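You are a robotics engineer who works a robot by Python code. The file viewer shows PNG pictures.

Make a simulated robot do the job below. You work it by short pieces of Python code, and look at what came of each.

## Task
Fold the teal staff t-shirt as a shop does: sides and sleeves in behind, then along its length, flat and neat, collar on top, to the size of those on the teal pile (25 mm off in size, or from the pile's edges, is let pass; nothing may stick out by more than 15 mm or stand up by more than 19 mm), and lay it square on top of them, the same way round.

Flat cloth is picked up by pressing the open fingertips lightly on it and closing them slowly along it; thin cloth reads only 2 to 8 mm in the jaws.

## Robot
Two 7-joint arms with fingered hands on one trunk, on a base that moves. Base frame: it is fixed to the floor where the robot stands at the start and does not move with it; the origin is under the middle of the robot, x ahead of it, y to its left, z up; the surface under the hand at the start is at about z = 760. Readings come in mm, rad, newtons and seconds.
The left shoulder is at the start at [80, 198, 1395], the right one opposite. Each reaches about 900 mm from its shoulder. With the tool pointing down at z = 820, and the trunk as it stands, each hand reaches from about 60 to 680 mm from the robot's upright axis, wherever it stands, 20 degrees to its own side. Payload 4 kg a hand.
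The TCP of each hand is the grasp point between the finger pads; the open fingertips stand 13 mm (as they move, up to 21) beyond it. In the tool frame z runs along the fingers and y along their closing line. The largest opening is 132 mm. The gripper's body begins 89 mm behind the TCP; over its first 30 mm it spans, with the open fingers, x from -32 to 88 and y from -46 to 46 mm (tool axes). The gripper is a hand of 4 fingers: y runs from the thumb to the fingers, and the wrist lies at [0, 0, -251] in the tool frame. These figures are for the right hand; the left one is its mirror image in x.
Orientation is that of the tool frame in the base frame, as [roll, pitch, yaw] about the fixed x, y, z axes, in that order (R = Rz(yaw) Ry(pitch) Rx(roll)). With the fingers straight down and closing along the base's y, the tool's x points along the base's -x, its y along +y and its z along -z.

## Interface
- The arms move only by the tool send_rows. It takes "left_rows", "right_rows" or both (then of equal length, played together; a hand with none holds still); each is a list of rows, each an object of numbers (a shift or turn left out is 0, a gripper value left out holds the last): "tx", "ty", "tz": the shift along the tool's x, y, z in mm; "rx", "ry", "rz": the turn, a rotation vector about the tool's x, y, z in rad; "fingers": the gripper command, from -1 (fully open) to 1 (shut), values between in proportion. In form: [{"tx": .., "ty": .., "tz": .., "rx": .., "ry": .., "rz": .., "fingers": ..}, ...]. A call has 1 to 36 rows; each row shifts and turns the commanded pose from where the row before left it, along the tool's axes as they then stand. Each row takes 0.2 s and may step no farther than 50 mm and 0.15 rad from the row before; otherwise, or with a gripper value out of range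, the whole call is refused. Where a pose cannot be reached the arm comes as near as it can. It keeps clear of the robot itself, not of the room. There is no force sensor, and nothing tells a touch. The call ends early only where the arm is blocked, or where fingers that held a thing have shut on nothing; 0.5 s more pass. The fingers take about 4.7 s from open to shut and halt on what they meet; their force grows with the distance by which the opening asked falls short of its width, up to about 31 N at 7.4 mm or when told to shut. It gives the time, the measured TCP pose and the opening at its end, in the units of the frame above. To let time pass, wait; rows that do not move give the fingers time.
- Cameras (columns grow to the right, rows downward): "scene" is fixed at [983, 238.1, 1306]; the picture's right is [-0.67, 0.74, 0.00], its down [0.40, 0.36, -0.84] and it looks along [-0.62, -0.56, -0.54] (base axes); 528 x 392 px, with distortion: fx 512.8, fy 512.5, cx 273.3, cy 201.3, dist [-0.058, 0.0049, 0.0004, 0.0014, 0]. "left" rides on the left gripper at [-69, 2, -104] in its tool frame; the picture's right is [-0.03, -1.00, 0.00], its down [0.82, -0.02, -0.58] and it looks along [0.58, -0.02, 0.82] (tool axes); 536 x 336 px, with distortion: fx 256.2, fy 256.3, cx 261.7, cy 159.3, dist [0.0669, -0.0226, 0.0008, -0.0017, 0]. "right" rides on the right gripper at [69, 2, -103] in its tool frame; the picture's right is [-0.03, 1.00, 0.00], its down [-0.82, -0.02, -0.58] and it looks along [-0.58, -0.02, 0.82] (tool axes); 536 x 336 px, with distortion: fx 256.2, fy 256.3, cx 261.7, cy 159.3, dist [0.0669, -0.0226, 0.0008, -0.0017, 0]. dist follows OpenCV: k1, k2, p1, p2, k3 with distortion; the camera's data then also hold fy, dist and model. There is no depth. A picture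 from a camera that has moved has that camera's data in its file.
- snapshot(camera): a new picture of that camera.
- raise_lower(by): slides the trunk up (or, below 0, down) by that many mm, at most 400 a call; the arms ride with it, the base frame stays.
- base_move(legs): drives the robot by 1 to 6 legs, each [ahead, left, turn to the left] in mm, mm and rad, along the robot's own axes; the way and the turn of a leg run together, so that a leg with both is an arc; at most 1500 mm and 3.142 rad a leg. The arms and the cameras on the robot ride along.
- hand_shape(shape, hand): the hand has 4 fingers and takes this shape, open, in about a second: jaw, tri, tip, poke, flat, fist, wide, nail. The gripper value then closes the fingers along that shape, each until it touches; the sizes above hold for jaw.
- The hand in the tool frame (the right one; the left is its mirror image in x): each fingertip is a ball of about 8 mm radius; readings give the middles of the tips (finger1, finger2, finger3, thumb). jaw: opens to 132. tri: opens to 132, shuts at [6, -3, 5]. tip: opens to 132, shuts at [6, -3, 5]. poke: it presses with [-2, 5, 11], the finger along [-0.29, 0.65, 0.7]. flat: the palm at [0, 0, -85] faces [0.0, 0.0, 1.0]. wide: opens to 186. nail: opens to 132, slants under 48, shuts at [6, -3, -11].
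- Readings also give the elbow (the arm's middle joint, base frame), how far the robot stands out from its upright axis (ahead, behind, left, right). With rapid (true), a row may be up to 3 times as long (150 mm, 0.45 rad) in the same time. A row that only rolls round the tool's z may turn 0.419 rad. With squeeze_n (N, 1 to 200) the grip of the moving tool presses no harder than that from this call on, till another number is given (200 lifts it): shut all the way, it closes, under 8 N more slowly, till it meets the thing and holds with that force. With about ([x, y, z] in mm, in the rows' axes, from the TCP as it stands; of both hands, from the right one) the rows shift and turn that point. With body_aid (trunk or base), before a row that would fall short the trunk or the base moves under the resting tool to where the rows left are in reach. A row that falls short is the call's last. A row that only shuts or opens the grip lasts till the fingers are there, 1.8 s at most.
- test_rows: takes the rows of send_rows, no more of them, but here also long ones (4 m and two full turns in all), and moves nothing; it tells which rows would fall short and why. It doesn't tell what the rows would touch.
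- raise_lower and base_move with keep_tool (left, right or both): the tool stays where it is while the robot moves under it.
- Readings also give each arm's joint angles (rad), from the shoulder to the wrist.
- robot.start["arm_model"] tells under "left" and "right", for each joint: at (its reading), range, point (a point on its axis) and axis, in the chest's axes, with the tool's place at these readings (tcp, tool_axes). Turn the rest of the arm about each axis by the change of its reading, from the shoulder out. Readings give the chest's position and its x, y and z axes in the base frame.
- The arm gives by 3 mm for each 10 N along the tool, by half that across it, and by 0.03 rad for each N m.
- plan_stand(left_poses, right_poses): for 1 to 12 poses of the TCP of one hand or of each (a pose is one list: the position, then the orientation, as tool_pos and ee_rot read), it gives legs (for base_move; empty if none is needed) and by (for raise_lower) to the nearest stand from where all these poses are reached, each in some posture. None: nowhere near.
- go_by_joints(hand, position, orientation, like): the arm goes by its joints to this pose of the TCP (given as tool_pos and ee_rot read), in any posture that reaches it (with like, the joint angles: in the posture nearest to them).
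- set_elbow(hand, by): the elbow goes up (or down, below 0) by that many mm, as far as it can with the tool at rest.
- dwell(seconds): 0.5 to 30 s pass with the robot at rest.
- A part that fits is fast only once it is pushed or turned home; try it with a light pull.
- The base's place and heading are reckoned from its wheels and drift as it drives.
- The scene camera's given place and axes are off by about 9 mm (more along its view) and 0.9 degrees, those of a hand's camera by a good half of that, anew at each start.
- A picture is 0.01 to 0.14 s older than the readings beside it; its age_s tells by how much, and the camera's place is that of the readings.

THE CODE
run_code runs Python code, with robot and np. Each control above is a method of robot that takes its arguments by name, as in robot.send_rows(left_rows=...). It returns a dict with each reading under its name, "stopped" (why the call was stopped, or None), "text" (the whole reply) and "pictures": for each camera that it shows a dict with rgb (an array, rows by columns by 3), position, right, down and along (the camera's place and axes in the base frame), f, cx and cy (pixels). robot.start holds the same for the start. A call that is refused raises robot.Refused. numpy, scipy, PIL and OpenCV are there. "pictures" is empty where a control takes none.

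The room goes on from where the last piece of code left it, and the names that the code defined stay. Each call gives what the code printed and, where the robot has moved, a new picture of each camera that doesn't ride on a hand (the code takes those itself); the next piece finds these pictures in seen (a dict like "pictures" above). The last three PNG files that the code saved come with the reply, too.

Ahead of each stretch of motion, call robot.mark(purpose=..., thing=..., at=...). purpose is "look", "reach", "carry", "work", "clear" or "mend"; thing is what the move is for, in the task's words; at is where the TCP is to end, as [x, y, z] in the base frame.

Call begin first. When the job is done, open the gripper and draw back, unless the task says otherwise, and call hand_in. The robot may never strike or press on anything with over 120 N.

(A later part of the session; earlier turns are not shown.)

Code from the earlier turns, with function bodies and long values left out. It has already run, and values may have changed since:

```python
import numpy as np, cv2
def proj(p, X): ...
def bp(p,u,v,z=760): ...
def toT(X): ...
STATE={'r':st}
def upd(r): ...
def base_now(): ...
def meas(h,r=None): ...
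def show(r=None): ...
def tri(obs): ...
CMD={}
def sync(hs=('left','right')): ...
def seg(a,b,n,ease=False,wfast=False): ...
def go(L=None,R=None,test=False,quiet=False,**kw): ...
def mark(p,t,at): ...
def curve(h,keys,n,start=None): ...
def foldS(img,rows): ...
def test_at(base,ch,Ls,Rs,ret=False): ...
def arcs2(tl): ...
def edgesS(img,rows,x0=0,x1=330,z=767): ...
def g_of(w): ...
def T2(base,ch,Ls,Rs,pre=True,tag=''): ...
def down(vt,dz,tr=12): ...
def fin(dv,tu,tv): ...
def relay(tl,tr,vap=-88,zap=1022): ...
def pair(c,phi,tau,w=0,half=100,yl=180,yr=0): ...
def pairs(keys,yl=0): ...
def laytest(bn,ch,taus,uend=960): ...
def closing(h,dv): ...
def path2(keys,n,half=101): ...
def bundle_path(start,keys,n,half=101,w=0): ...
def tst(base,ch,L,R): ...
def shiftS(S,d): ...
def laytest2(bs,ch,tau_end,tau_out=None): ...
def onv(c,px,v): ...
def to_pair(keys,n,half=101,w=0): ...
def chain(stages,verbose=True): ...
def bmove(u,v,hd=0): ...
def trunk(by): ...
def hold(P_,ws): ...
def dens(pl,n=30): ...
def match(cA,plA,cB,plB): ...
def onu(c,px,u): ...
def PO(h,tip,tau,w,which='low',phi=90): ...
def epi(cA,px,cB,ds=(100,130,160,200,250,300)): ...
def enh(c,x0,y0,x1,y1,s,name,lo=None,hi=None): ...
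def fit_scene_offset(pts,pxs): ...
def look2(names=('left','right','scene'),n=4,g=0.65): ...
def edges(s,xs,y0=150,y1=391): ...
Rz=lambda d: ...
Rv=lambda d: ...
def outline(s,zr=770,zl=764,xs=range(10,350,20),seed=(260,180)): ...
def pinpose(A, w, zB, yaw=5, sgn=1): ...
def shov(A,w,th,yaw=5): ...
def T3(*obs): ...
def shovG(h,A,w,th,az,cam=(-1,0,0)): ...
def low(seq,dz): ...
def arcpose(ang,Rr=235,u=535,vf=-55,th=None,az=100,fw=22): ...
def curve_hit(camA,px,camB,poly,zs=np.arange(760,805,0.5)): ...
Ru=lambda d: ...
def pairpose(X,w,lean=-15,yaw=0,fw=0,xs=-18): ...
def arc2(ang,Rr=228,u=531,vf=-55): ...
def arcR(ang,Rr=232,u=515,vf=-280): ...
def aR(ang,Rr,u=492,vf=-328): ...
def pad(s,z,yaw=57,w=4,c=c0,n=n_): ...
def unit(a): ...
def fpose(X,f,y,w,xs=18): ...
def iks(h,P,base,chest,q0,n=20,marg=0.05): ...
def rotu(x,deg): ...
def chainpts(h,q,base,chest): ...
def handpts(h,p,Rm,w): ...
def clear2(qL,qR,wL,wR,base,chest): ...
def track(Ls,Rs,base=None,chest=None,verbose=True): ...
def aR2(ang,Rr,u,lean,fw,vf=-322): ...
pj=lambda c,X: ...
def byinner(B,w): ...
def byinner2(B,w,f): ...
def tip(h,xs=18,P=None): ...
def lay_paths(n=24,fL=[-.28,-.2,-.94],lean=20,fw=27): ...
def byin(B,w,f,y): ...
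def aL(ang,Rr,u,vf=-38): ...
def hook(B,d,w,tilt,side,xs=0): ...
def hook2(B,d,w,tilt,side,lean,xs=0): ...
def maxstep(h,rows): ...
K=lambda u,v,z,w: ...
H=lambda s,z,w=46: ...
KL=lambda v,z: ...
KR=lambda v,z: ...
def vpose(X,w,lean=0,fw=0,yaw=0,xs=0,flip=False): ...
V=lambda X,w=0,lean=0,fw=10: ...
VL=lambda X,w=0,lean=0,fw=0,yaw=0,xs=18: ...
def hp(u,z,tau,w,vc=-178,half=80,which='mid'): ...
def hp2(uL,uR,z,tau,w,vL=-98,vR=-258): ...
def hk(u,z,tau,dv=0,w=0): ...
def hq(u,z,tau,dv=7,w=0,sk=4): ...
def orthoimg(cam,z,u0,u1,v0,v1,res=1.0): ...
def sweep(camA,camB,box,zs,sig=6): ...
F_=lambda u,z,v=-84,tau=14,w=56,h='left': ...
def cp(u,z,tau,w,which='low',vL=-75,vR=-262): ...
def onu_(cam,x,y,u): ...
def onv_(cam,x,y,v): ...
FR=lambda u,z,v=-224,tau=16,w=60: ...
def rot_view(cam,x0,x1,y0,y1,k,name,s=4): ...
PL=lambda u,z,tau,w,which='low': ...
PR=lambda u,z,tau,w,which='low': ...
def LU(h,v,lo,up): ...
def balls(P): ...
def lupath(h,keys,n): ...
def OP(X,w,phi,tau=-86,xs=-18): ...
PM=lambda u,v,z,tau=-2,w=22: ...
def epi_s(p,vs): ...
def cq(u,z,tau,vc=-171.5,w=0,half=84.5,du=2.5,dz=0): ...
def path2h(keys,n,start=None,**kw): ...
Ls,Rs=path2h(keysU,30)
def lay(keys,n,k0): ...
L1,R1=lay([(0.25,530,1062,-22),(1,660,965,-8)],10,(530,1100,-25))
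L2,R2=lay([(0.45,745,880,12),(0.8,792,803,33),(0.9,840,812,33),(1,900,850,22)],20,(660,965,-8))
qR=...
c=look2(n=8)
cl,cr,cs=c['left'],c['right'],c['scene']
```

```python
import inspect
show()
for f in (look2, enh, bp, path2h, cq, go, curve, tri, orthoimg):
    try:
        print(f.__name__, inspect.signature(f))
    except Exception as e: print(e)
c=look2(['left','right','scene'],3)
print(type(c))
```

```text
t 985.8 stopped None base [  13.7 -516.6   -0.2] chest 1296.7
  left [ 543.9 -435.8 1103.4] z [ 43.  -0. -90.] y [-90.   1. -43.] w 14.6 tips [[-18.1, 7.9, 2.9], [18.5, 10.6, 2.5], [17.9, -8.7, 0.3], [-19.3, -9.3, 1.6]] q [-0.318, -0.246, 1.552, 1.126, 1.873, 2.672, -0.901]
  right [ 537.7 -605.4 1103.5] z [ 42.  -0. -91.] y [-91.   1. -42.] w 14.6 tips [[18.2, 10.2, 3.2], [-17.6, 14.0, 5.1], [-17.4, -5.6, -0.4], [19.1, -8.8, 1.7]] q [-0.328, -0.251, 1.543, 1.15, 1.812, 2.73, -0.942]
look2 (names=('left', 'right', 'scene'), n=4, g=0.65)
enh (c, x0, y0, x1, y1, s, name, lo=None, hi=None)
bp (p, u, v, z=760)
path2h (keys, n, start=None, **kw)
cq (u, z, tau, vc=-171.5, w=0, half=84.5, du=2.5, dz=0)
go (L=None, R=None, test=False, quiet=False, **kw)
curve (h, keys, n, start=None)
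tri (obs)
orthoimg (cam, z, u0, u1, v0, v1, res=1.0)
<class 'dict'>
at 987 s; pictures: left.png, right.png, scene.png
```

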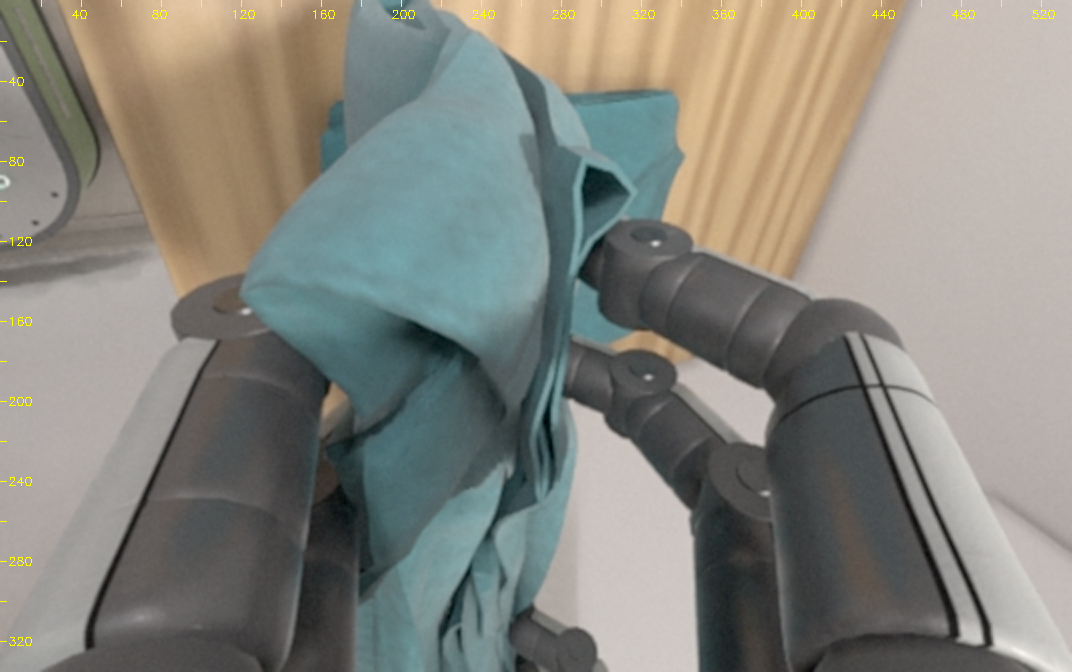

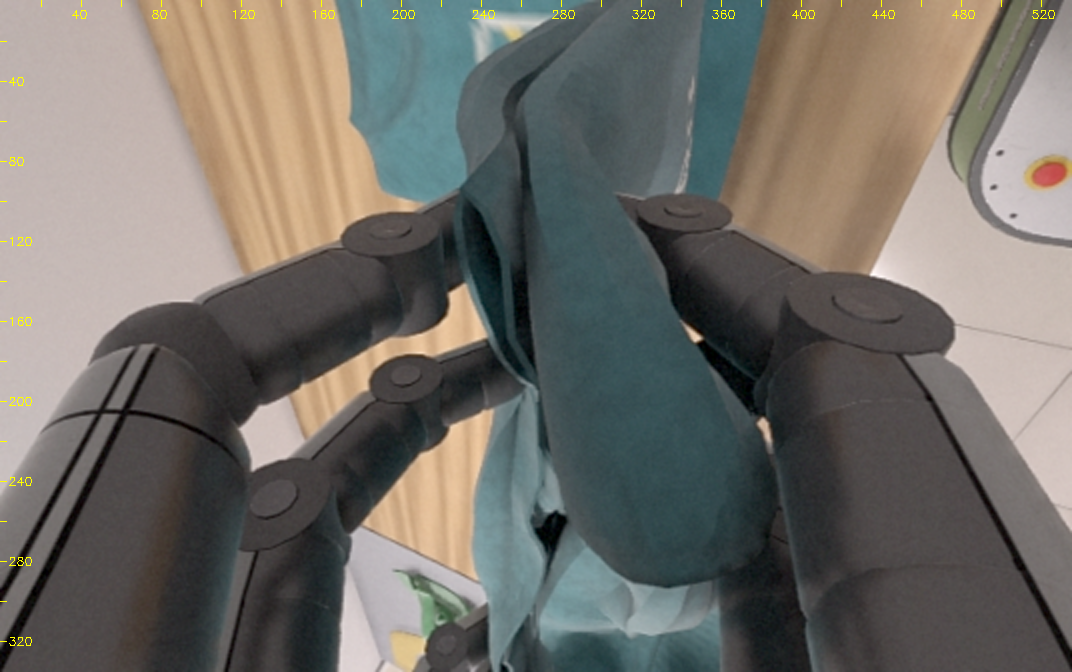

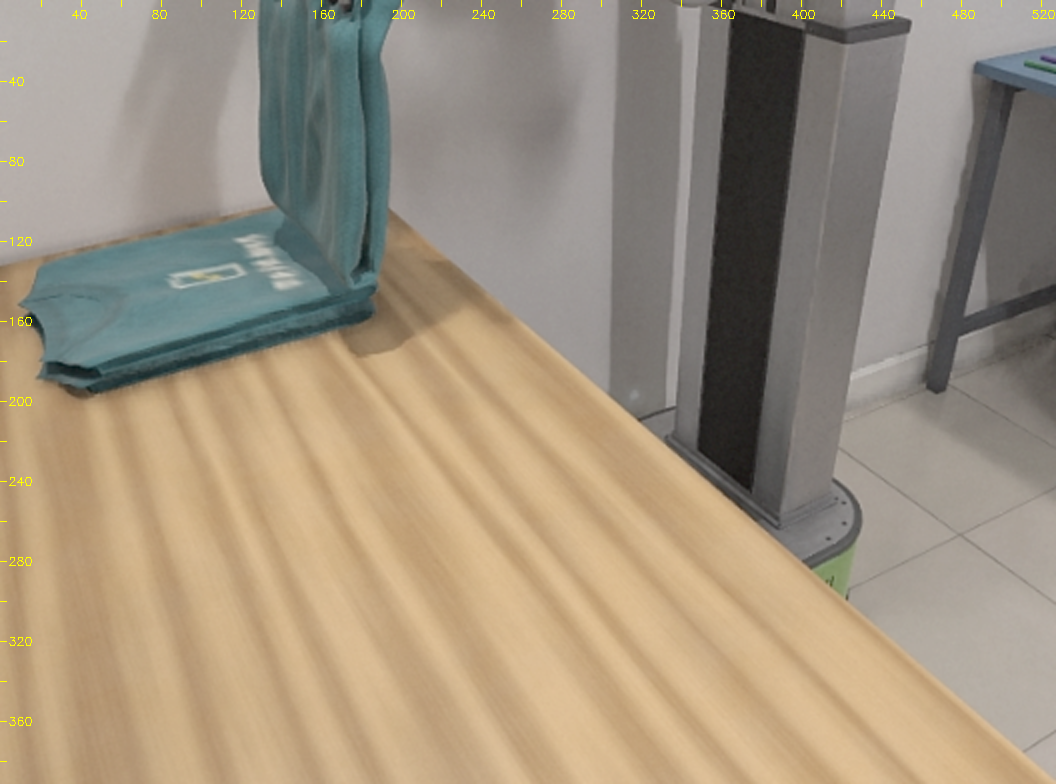

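```python
cl,cr,cs=c['left'],c['right'],c['scene']
enh(cl,140,20,360,190,5,'a.png')
enh(cr,160,0,400,120,5,'b.png')
for nm,cam,pts in [('L',cl,[((336,46),779),((342,78),779),((165,50),790),((161,75),790)]),('R',cr,[((173,60),779),((190,94),779),((383,0),790),((360,98),790)])]:
    for p,z in pts:
        print(nm,p,np.round(bp(cam,p[0],p[1],z),1))
print(np.round(tri([(cl,(342,78)),(cr,(173,60))])[0],1) if isinstance(tri([(cl,(342,78)),(cr,(173,60))]),tuple) else tri([(cl,(342,78)),(cr,(173,60))]))
print(tri([(cl,(336,46)),(cr,(190,94))]))
```

```text
L (336, 46) [ 849.7 -475.1  779. ]
L (342, 78) [ 880.4 -539.   779. ]
L (165, 50) [ 540.4 -455.4  790. ]
L (161, 75) [ 528.  -488.3  790. ]
R (173, 60) [ 887.2 -533.4  779. ]
R (190, 94) [ 861.8 -467.   779. ]
R (383, 0) [ 519.1 -636.   790. ]
R (360, 98) [ 521.4 -511.4  790. ]
[ 876.2 -536.4  787.1]
(array([ 846.6, -473.3,  789.5]), [4.4, 4.4])
at 987 s; pictures: a.png, b.png
```

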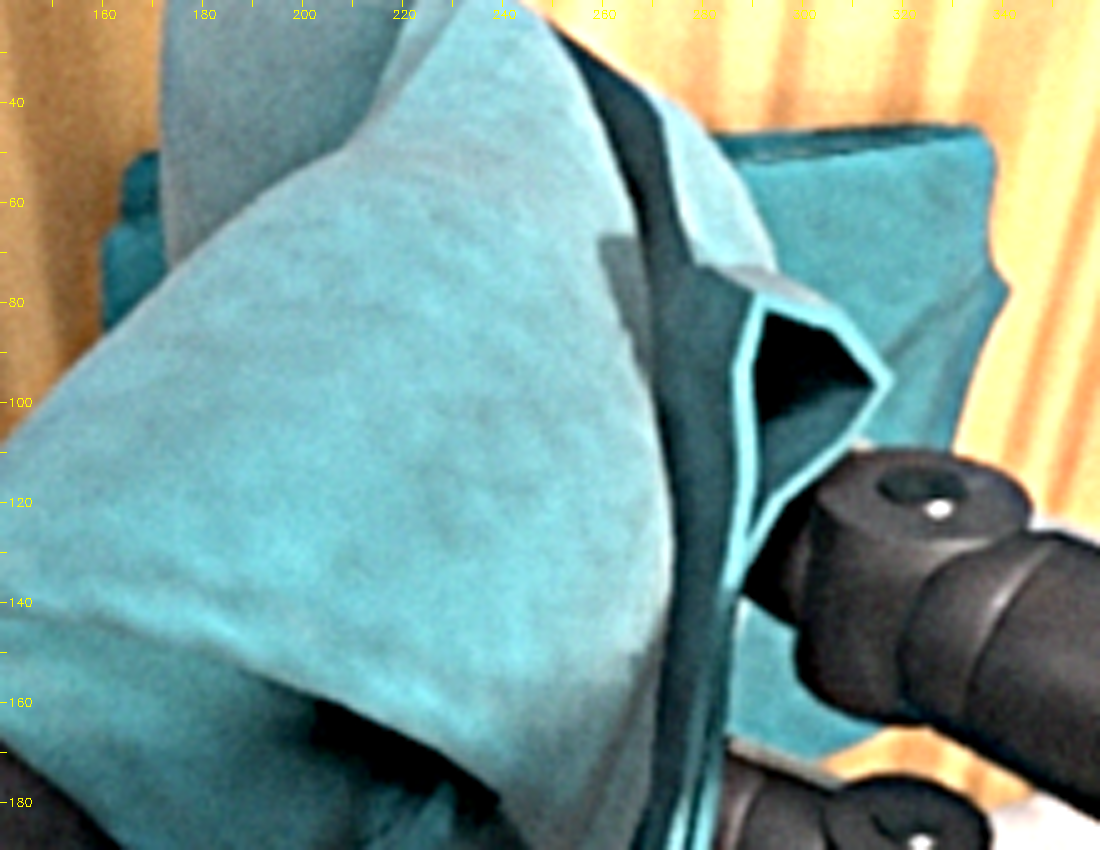

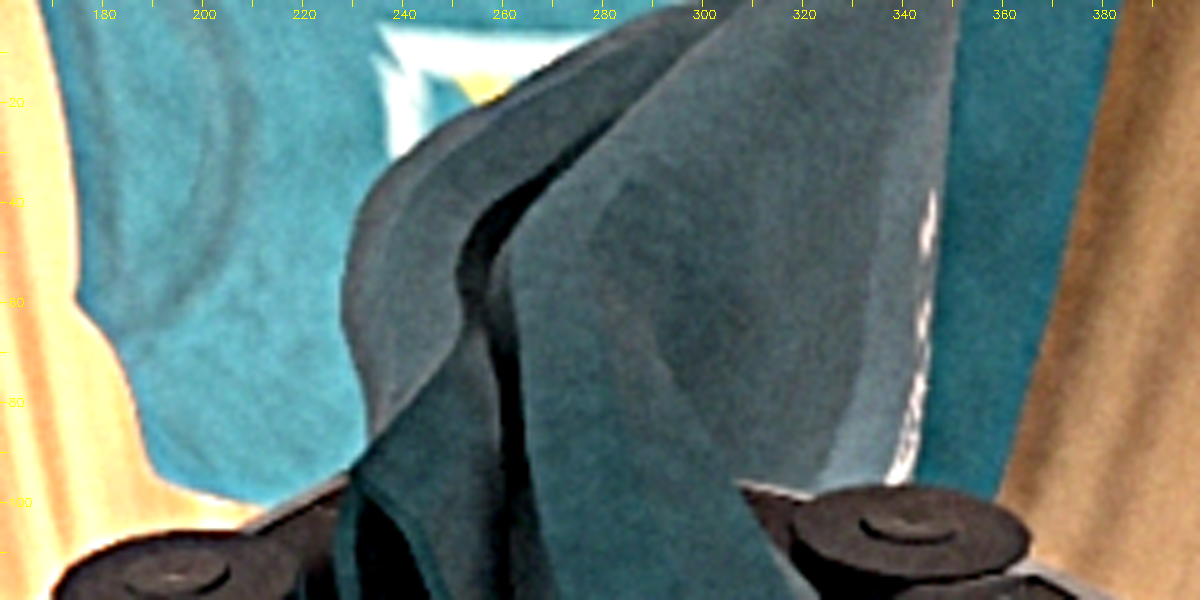

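```python
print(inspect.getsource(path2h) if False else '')
for p,z in [((305,172),779),((315,166),779),((330,110),779),((286,165),785),((290,47),765),((290,52),785)]:
    print('L',p,np.round(bp(cl,p[0],p[1],z),1))
for p,z in [((173,60),785),((190,94),785),((210,104),785),((168,0),785),((210,20),785),((236,5),790)]:
    print('R',p,np.round(bp(cr,p[0],p[1],z),1))
for p,z in [((19,188),779),((9,151),779),((19,133),779),((48,187),779),((186,148),790),((140,105),798),((43,197),762),((186,158),765)]:
    print('S',p,np.round(bp(cs,p[0],p[1],z),1))
sync()
print(CMD['left'][0],CMD['right'][0],CMD['left'][2],CMD['right'][2])
Lp,Rp=cq(488,1080,-25,vc=-608,du=0)
print(Lp[0],Rp[0],Lp[2])
Ls,Rs=path2h([(1,488,1080,-25)],10,vc=-608,du=0)
print([np.round(x[0],1) for x in Ls[:3]])
print(go(Ls,Rs,test=True)['text'][:600])
```

```text
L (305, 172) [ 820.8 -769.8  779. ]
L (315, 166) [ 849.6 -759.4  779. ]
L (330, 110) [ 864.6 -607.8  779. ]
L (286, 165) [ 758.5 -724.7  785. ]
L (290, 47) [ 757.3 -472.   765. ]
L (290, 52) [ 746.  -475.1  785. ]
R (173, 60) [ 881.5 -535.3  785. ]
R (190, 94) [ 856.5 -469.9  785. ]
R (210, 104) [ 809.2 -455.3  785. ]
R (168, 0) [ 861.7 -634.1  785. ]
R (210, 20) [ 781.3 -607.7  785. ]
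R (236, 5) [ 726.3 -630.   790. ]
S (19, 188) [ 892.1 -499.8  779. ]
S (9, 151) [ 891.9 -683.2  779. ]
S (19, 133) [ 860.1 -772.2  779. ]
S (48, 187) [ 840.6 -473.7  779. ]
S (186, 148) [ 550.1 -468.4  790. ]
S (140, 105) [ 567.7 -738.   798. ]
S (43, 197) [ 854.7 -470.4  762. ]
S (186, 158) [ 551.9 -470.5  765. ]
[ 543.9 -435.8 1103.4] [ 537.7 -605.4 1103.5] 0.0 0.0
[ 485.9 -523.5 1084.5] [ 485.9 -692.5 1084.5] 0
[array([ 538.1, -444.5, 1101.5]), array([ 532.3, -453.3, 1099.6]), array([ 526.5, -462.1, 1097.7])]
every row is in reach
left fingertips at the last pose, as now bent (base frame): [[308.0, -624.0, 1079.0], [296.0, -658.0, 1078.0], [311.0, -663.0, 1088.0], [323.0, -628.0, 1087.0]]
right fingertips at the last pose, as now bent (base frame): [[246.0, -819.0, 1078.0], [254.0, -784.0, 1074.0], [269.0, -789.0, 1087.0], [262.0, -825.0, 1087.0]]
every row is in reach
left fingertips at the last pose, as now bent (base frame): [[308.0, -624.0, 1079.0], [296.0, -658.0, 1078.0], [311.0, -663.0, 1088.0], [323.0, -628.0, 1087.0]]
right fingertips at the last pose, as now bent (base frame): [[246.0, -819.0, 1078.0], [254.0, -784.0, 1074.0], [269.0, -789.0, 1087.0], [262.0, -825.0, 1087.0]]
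at 987 s; pictures: scene
```

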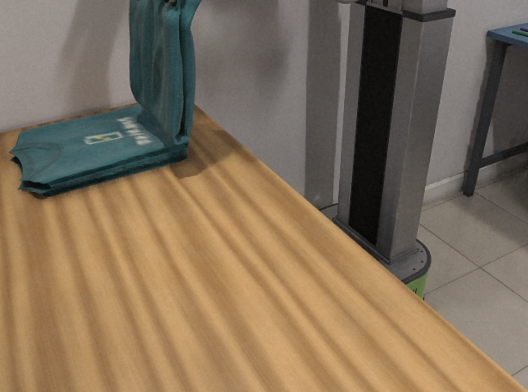

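```python
Ls,Rs=path2h([(1,488,1080,-25)],10,vc=-610,du=0)
tr=track(Ls,Rs,verbose=False)
print(tr[-1])
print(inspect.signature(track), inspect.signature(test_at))
print({k:v for k,v in robot.start.items() if k in ('time',)})
r=robot.snapshot(camera='scene')
print([k for k in r.keys()])
```

```text
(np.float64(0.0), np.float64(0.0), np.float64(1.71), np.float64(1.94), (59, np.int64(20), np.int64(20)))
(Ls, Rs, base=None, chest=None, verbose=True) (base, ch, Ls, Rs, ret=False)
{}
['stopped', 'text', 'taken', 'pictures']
at 987 s; pictures: none, as the robot has not moved
```

```python
import dis
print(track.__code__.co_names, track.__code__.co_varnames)
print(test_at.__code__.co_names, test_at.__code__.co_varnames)
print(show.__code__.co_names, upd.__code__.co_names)
track(Ls,Rs,verbose=True)
```

```text
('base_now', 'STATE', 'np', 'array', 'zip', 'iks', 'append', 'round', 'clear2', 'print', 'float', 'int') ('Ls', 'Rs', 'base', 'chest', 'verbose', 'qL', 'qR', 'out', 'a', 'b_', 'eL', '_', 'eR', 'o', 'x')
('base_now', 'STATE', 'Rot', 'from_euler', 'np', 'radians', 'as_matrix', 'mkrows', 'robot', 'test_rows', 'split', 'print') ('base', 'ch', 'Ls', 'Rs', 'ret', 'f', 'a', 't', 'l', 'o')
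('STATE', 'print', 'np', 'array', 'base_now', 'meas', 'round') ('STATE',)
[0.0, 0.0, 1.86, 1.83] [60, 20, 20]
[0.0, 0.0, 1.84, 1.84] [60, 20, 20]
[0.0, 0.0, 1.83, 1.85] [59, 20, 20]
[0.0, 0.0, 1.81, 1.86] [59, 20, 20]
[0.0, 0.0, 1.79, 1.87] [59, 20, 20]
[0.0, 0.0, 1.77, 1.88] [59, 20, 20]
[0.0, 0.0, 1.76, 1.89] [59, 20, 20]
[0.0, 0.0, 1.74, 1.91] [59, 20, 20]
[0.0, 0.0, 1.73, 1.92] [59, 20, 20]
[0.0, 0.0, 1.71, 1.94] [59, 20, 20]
at 987 s; pictures: none, as the robot has not moved
```

```python
print(list(STATE.keys()))
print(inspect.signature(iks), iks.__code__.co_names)
for k in STATE:
    if 'elbow' in k: print(k, STATE[k])
cands=[k for k,v in globals().items() if callable(v) and hasattr(v,'__code__') and v.__code__.co_filename==track.__code__.co_filename]
print(len(cands)); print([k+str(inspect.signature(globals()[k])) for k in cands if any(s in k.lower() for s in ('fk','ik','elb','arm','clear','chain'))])
```

```text
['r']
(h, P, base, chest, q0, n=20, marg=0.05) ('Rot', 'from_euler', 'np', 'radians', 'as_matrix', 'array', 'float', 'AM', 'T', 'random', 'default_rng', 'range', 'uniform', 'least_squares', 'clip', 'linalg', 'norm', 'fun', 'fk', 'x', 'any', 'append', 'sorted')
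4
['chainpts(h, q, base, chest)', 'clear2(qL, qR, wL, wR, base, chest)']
at 987 s; pictures: none, as the robot has not moved
```

```python
r0=STATE['r']
print([k for k in r0.keys()])
print({k:r0[k] for k in r0 if 'elbow' in k})
print(base_now())
def getq(h):
    for k in r0:
        if h in k and 'joint' in k: return np.array(r0[k])
qR=getq('right'); qL=getq('left'); print(qR)
b0=base_now()
out=iks('right',Rs[-1],b0,1296.7,qR,n=1)
print(out[:1])
print(np.round(chainpts('right',qR,b0,1296.7),0) if not isinstance(chainpts('right',qR,b0,1296.7),tuple) else chainpts('right',qR,b0,1296.7))
```

```text
['stopped', 'text', 'time_s', 'left_tool_pos', 'left_ee_rot', 'left_gripper_width', 'left_shape', 'left_fingertips', 'left_joint angles', 'left_elbow', 'right_tool_pos', 'right_ee_rot', 'right_gripper_width', 'right_shape', 'right_fingertips', 'right_joint angles', 'right_elbow', 'trunk travel left (down, up)', 'robot x, y, heading', 'stands out', 'chest position', 'chest axes', 'pictures']
{'left_elbow': [102.0, -411.0, 1124.0], 'right_elbow': [7.0, -709.0, 1122.0]}
(np.float64(13.740632548739939), np.float64(-516.5837154006701), np.float64(-0.23250853100318836))
[-0.3 -0.3  1.5  1.1  1.8  2.7 -0.9]
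[(np.float64(0.0004372029246706712), array([-0.1, -0.6,  1.6,  1.5,  1.9,  2.7, -1.1]), array([ 160.3, -709.3, 1097.8]))]
([(array([  52.2, -727.2, 1134.3]), 55), (array([  84.7, -716.2, 1132. ]), 55), (array([ 117.1, -705.3, 1129.7]), 55), (array([ 149.6, -694.4, 1127.5]), 55), (array([ 182.1, -683.5, 1125.2]), 55), (array([ 214.6, -672.6, 1122.9]), 55), (array([ 214.6, -672.6, 1122.9]), 50), (array([ 231.7, -666.9, 1133.2]), 50), (array([ 248.9, -661.1, 1143.5]), 50), (array([ 266. , -655.3, 1153.8]), 50), (array([ 283.1, -649.5, 1164.1]), 50), (array([ 300.2, -643.8, 1174.4]), 50), (array([ 300.2, -643.8, 1174.4]), 45), (array([ 325.5, -635.3, 1206.2]), 45), (array([ 350.9, -626.7, 1238. ]), 45), (array([ 376.2, -618.2, 1269.7]), 45), (array([ 401.5, -609.7, 1301.5]), 45), (array([ 426.8, -601.2, 1333.2]), 45), (array([ 426.8, -601.2, 1333.2]), 55), (array([ 441.6, -601.4, 1301.5]), 55), (array([ 456.3, -601.5, 1269.8]), 55), (array([ 456.3, -601.5, 1269.8]), 46), (array([ 468.2, -601.6, 1244.3]), 46), (array([ 480.1, -601.8, 1218.8]), 46)], array([ 533. , -602.3, 1105.5]), array([[-0. , -0.9,  0.4],
       [-1. ,  0. , -0. ],
       [ 0. , -0.4, -0.9]]), [array([  91.4, -713.8, 1397.1]), array([  91.5, -713.8, 1297. ]), array([  52.2, -727.2, 1134.3]), array([ 214.6, -672.6, 1122.9]), array([ 300.2, -643.8, 1174.4]), array([ 426.8, -601.2, 1333.2]), array([ 456.3, -601.5, 1269.8])])
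at 987 s; pictures: none, as the robot has not moved
```

```python
def wallv(Rs_,base,chest,q):
    res=[]
    for P in Rs_:
        o=iks('right',P,base,chest,q,n=1)
        e,q,_=o[0]
        cp=chainpts('right',q,base,chest)
        res.append((round(float(e),2),round(min(p[1]-rad for p,rad in cp[0])),np.round(q,2).tolist()))
    return res,q
VC=-610
keys=[(488,1080,-25),(488,1060,-25),(530,1050,-22),(590,1020,-16),(660,965,-8)]
Rk=[cq(*k,vc=VC,du=0)[1] for k in keys]
res,q=wallv(Rk,b0,1296.7,qR)
for k,x in zip(keys,res): print(k,x)
keys2=[(660,965,-8),(705,922,2),(745,880,12),(775,835,24),(790,803,33),(840,812,33),(900,850,22)]
Rk=[cq(*k,vc=VC,du=0)[1] for k in keys2]
for bu in (100,200,300,370):
    res,q=wallv(Rk[:1],(bu,-516,0),1296.7,q); print(bu,res)
res,q=wallv(Rk,(370,-516,0),1296.7,q)
for k,x in zip(keys2,res): print(k,x)
print([ (j['range']) for j in robot.start['arm_model']['right']['joints']] if 'joints' in robot.start['arm_model']['right'] else robot.start['arm_model']['right'].keys())
```

```text
(488, 1080, -25) (0.0, -775, [-0.07, -0.58, 1.59, 1.45, 1.93, 2.74, -1.14])
(488, 1060, -25) (0.0, -775, [-0.07, -0.57, 1.48, 1.53, 1.97, 2.69, -1.09])
(530, 1050, -22) (0.0, -772, [-0.06, -0.35, 1.42, 1.32, 1.99, 2.67, -1.08])
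(590, 1020, -16) (0.0, -769, [-0.05, -0.0, 1.2, 1.06, 2.06, 2.61, -1.03])
(660, 965, -8) (0.0, -766, [-0.04, 0.44, 0.78, 0.79, 2.24, 2.39, -0.87])
100 [(0.0, -768, [-0.04, -0.01, 1.16, 0.96, 2.08, 2.59, -1.02])]
200 [(0.0, -772, [-0.05, -0.52, 1.45, 1.23, 1.97, 2.72, -1.12])]
300 [(0.0, -778, [-0.07, -0.98, 1.5, 1.66, 1.92, 2.77, -1.14])]
370 [(7.59, -783, [-0.1, -1.1, 1.22, 2.1, 1.88, 2.81, -1.15])]
(660, 965, -8) (7.59, -783, [-0.1, -1.1, 1.22, 2.1, 1.88, 2.81, -1.15])
(705, 922, 2) (0.0, -778, [-0.07, -1.0, 1.53, 1.48, 1.89, 2.81, -1.18])
(745, 880, 12) (0.0, -773, [-0.05, -0.68, 1.54, 0.97, 1.9, 2.81, -1.19])
(775, 835, 24) (0.0, -770, [-0.04, -0.25, 1.33, 0.55, 1.91, 2.81, -1.2])
(790, 803, 33) (0.0, -767, [-0.04, 0.09, 1.0, 0.37, 1.93, 2.8, -1.19])
(840, 812, 33) (0.0, -766, [-0.03, 0.41, 0.7, 0.34, 1.99, 2.73, -1.14])
(900, 850, 22) (0.0, -765, [-0.03, 0.45, 0.69, 0.47, 2.04, 2.67, -1.08])
dict_keys(['at', 'range', 'point', 'axis', 'slides', 'tcp', 'tool_axes'])
at 987 s; pictures: none, as the robot has not moved
```

```python
VC=-610
mark('carry','teal staff t-shirt',[790,-610,803])
sync()
Lp,Rp=cq(490,1079,-25,vc=VC,du=0)
Ls=seg(CMD['left'],Lp,12,True); Rs=seg(CMD['right'],Rp,12,True)
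print(maxstep('left',Ls), 'every row' in go(Ls,Rs,test=True)['text'])
r=go(Ls,Rs)
c=look2(['left','right','scene'],3)
cl,cr,cs=c['left'],c['right'],c['scene']
```

```text
every row is in reach
left fingertips at the last pose, as now bent (base frame): [[309.0, -627.0, 1078.0], [297.0, -660.0, 1077.0], [312.0, -665.0, 1087.0], [324.0, -630.0, 1086.0]]
right fingertips at the last pose, as now bent (base frame): [[247.0, -822.0, 1077.0], [255.0, -787.0, 1073.0], [270.0, -792.0, 1086.0], [263.0, -828.0, 1086.0]]
(np.float64(11.1482418355334), np.float64(0.0008245643761321454)) True
t 990.6 stopped None base [  13.7 -516.5   -0.2] chest 1291.6
  left [ 487.2 -524.3 1084.9] z [ 43.   0. -90.] y [-90.  -0. -43.] w 14.6 tips [[-18.1, 7.9, 2.9], [18.5, 10.6, 2.5], [17.9, -8.7, 0.3], [-19.3, -9.3, 1.6]] q [-0.62, -0.332, 1.567, 1.166, 1.693, 2.721, -0.714]
  right [ 488.  -693.6 1084.1] z [ 42.   0. -91.] y [-91.  -0. -42.] w 14.6 tips [[18.2, 10.2, 3.2], [-17.6, 14.0, 5.1], [-17.4, -5.6, -0.4], [19.1, -8.8, 1.7]] q [-0.08, -0.574, 1.597, 1.457, 1.866, 2.801, -1.187]
   err left [-0.7  1.2  1.4] [ 0.  -0.2  0.1]
   err right [0.1 0.9 0.6] [0.1 0.1 0.2]
at 991 s; pictures: scene, left.png, right.png, scene.png
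```

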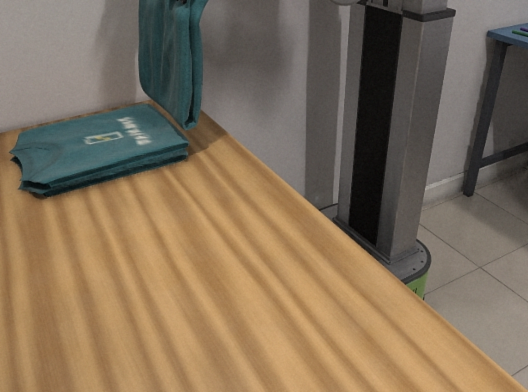

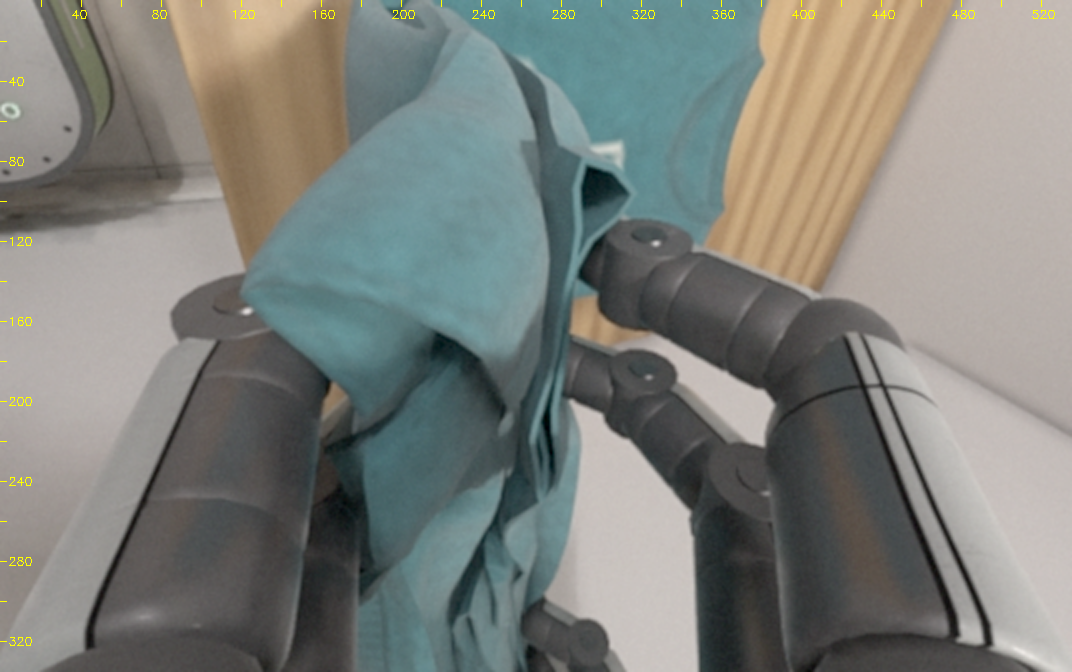

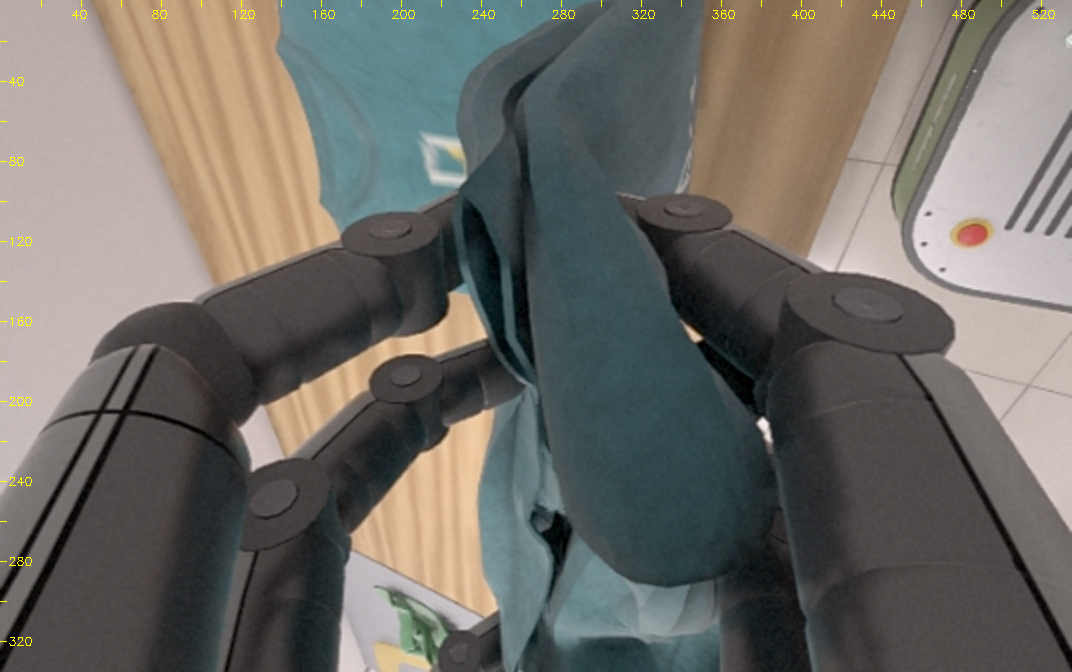

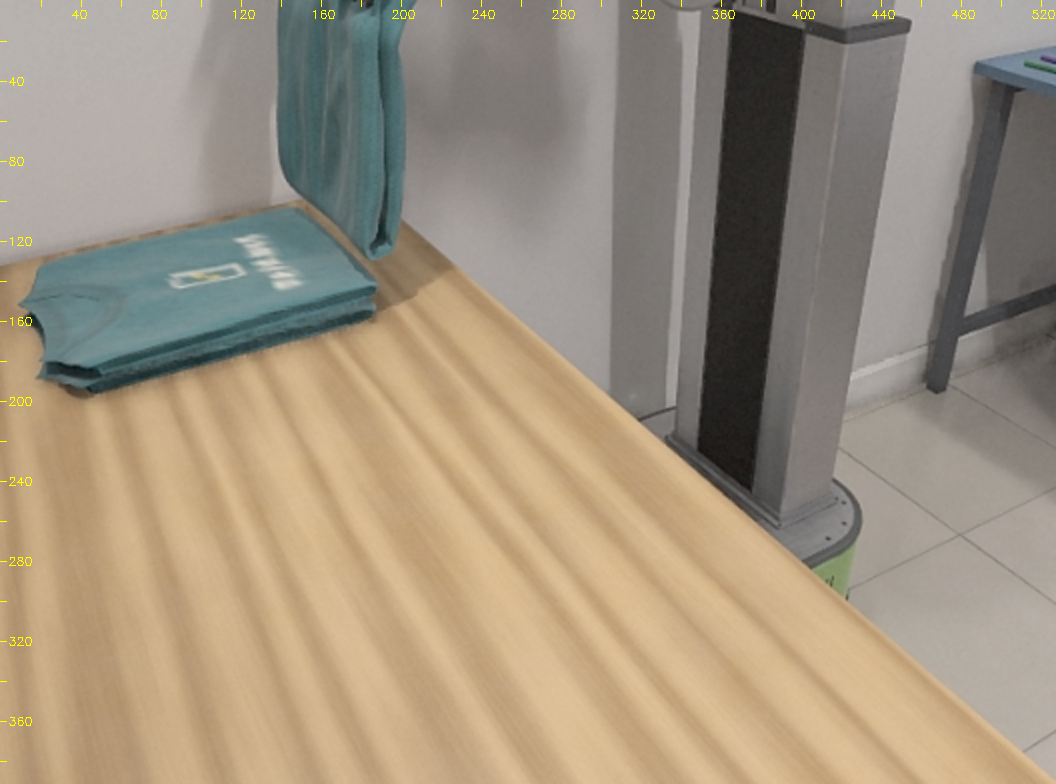

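```python
enh(cs,120,70,230,170,9,'a.png')
for p,z in [((381,31),783),((360,108),783),((364,70),783),((333,78),785)]:
    print('L',p,np.round(bp(cl,p[0],p[1],z),1))
for p,z in [((137,24),783),((159,100),783),((186,80),785)]:
    print('R',p,np.round(bp(cr,p[0],p[1],z),1))
print(tri([(cl,(381,31)),(cr,(159,100))]), tri([(cl,(360,108)),(cr,(137,24))]))
for z in (810,820,830):
    print(z,np.round(bp(cs,189,128,z),1),np.round(bp(cs,146,94,z),1))
for z in (790,800):
    print('pile',z,np.round(bp(cs,187,143,z),1),np.round(bp(cs,150,104,z),1))
for v in (-470,-480,-490):
    print(v,np.round(onv_(cs,189,128,v),1))
```

```text
L (381, 31) [ 873.1 -537.5  783. ]
L (360, 108) [ 873.2 -690.7  783. ]
L (364, 70) [ 856.  -606.2  783. ]
L (333, 78) [ 779.2 -612.2  785. ]
R (137, 24) [ 881.7 -682.4  783. ]
R (159, 100) [ 880.6 -536.5  783. ]
R (186, 80) [ 792.4 -592.5  785. ]
(array([ 876.3, -537.8,  783.5]), [2.5, 2.5]) (array([ 864.3, -685. ,  794.8]), [2.7, 2.7])
810 [ 520.7 -519.3  810. ] [ 539.  -772.8  810. ]
820 [ 527.9 -498.6  820. ] [ 545.9 -746.9  820. ]
830 [ 535.2 -478.   830. ] [ 552.8 -721.1  830. ]
pile 790 [ 539.2 -489.9  790. ] [ 538.3 -750.3  790. ]
pile 800 [ 545.8 -470.6  800. ] [ 544.9 -725.9  800. ]
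-470 [ 538.  -470.   833.9]
-480 [ 534.5 -480.   829. ]
-490 [ 531.  -490.   824.2]
at 991 s; pictures: a.png
```

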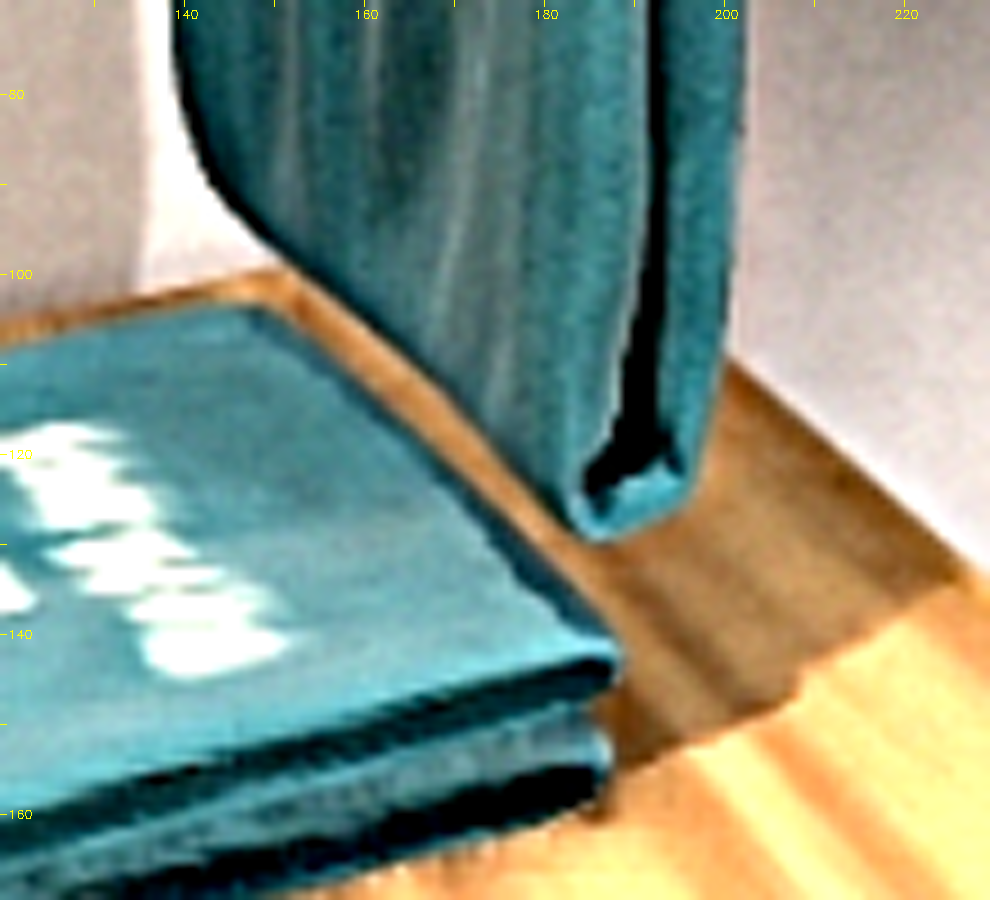

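```python
VC=-611
Ls,Rs=path2h([(0.45,498,1052,-25),(0.65,512,1043,-24),(1,556,1024,-20)],14,vc=VC,du=0)
print([np.round(x[0]).tolist() for x in Rs])
t=go(Ls,Rs,test=True,quiet=True)['text']
if 'every row' in t:
    r=go(Ls,Rs)
    c=look2(['left','right','scene'],3)
    cl,cr,cs=c['left'],c['right'],c['scene']
    enh(cs,110,60,230,170,8,'a.png')
else: print(t)
```

```text
[[488.0, -695.0, 1079.0], [489.0, -695.0, 1074.0], [490.0, -695.0, 1070.0], [491.0, -695.0, 1065.0], [493.0, -695.0, 1061.0], [495.0, -695.0, 1058.0], [498.0, -696.0, 1054.0], [503.0, -696.0, 1051.0], [509.0, -696.0, 1048.0], [516.0, -696.0, 1044.0], [524.0, -696.0, 1041.0], [533.0, -696.0, 1037.0], [543.0, -696.0, 1033.0], [554.0, -696.0, 1029.0]]
every row is in reach
left fingertips at the last pose, as now bent (base frame): [[372.0, -647.0, 1024.0], [359.0, -681.0, 1023.0], [375.0, -686.0, 1032.0], [387.0, -651.0, 1031.0]]
right fingertips at the last pose, as now bent (base frame): [[310.0, -843.0, 1023.0], [317.0, -807.0, 1020.0], [334.0, -813.0, 1031.0], [326.0, -849.0, 1030.0]]
t 995.1 stopped None base [  13.7 -516.5   -0.2] chest 1290.7
  left [ 553.8 -525.3 1029.7] z [ 34.   0. -94.] y [-94.  -0. -34.] w 14.6 tips [[-18.1, 7.9, 2.9], [18.5, 10.6, 2.5], [17.9, -8.7, 0.3], [-19.3, -9.3, 1.6]] q [-0.503, -0.017, 1.218, 1.08, 1.918, 2.571, -0.628]
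  right [ 555.5 -694.1 1028.3] z [ 34.  -0. -94.] y [-94.  -0. -34.] w 14.3 tips [[18.2, 10.2, 3.2], [-17.6, 14.0, 5.1], [-17.4, -5.6, -0.4], [19.1, -8.8, 1.7]] q [-0.065, -0.257, 1.365, 1.206, 2.073, 2.571, -0.995]
   err left [-0.5  1.2  1. ] [ 0.  -0.1  0.2]
   err right [ 1.2  1.4 -0.4] [-0.2 -0.1 -0. ]
at 996 s; pictures: scene, right.png, scene.png, a.png
```

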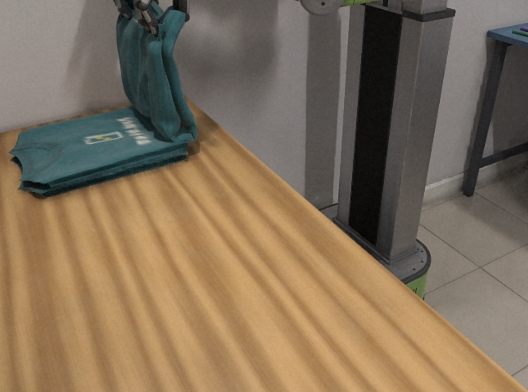

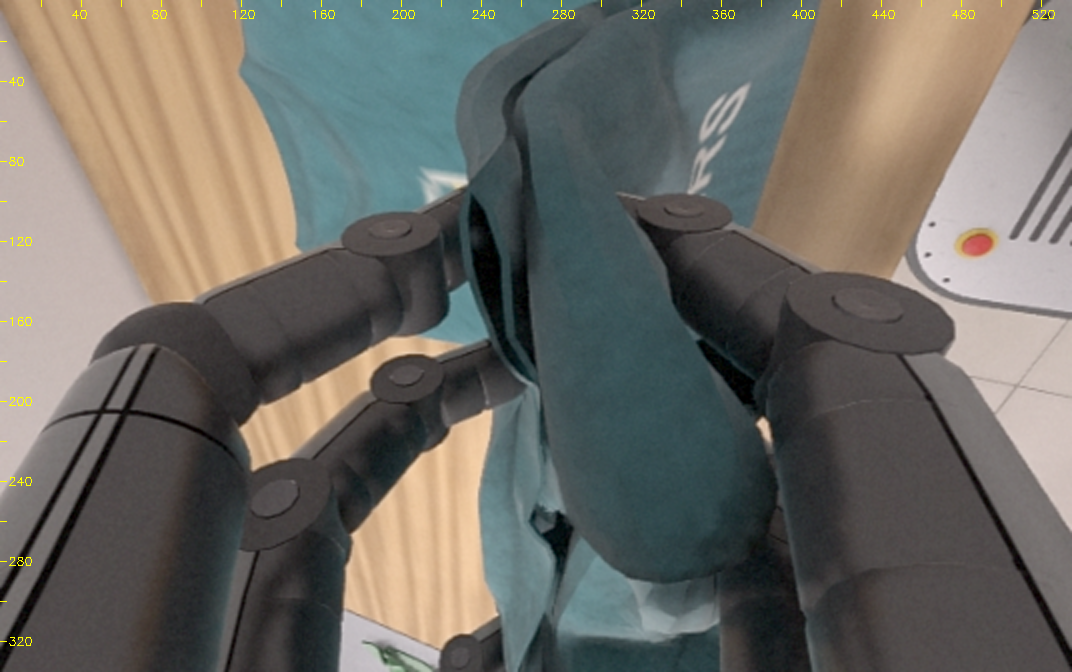

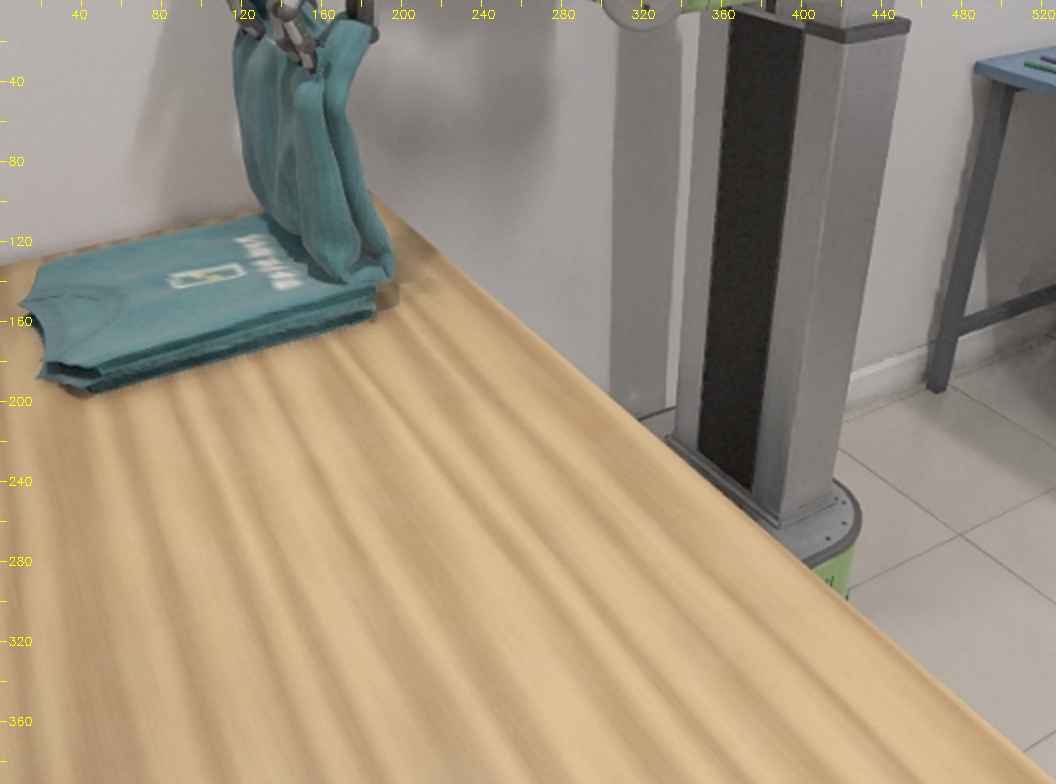

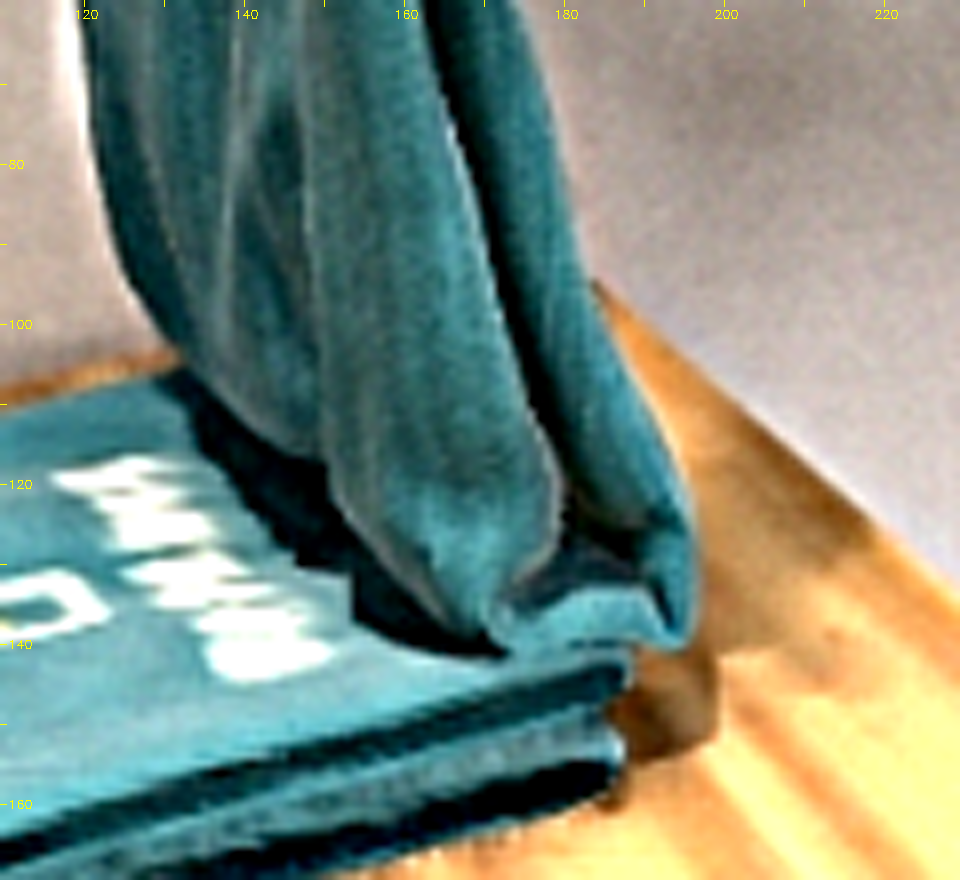

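```python
Ls,Rs=path2h([(0.5,612,993,-14),(1,658,960,-8)],12,vc=VC,du=0)
t=go(Ls,Rs,test=True,quiet=True)['text']
if 'every row' in t:
    r=go(Ls,Rs)
    c=look2(['left','right','scene'],3)
    cl,cr,cs=c['left'],c['right'],c['scene']
    enh(cs,80,40,220,180,7,'a.png')
else: print(t)
```

```text
every row is in reach
left fingertips at the last pose, as now bent (base frame): [[469.0, -677.0, 961.0], [456.0, -711.0, 961.0], [474.0, -717.0, 966.0], [485.0, -681.0, 965.0]]
right fingertips at the last pose, as now bent (base frame): [[407.0, -873.0, 961.0], [414.0, -838.0, 958.0], [432.0, -843.0, 966.0], [425.0, -880.0, 965.0]]
t 998.5 stopped None base [  13.7 -516.5   -0.2] chest 1290.7
  left [ 656.3 -525.7  965.9] z [ 14.   0. -99.] y [-99.  -0. -14.] w 14.3 tips [[-17.8, 8.7, 3.1], [18.5, 10.6, 2.5], [18.7, -8.0, 0.7], [-19.3, -9.3, 1.6]] q [-0.37, 0.593, 0.658, 0.712, 2.241, 2.311, -0.49]
  right [ 657.9 -694.3  965.3] z [ 14.  -0. -99.] y [-99.   0. -14.] w 14.3 tips [[17.9, 10.0, 3.3], [-17.6, 14.0, 5.1], [-17.4, -5.6, -0.4], [18.6, -8.5, 1.9]] q [-0.045, 0.384, 0.878, 0.752, 2.236, 2.382, -0.859]
   err left [-1.   0.8  0.9] [ 0.  -0.1  0.1]
   err right [0.6 1.2 0.3] [-0.  -0.1 -0. ]
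at 999 s; pictures: scene, right.png, scene.png, a.png
```

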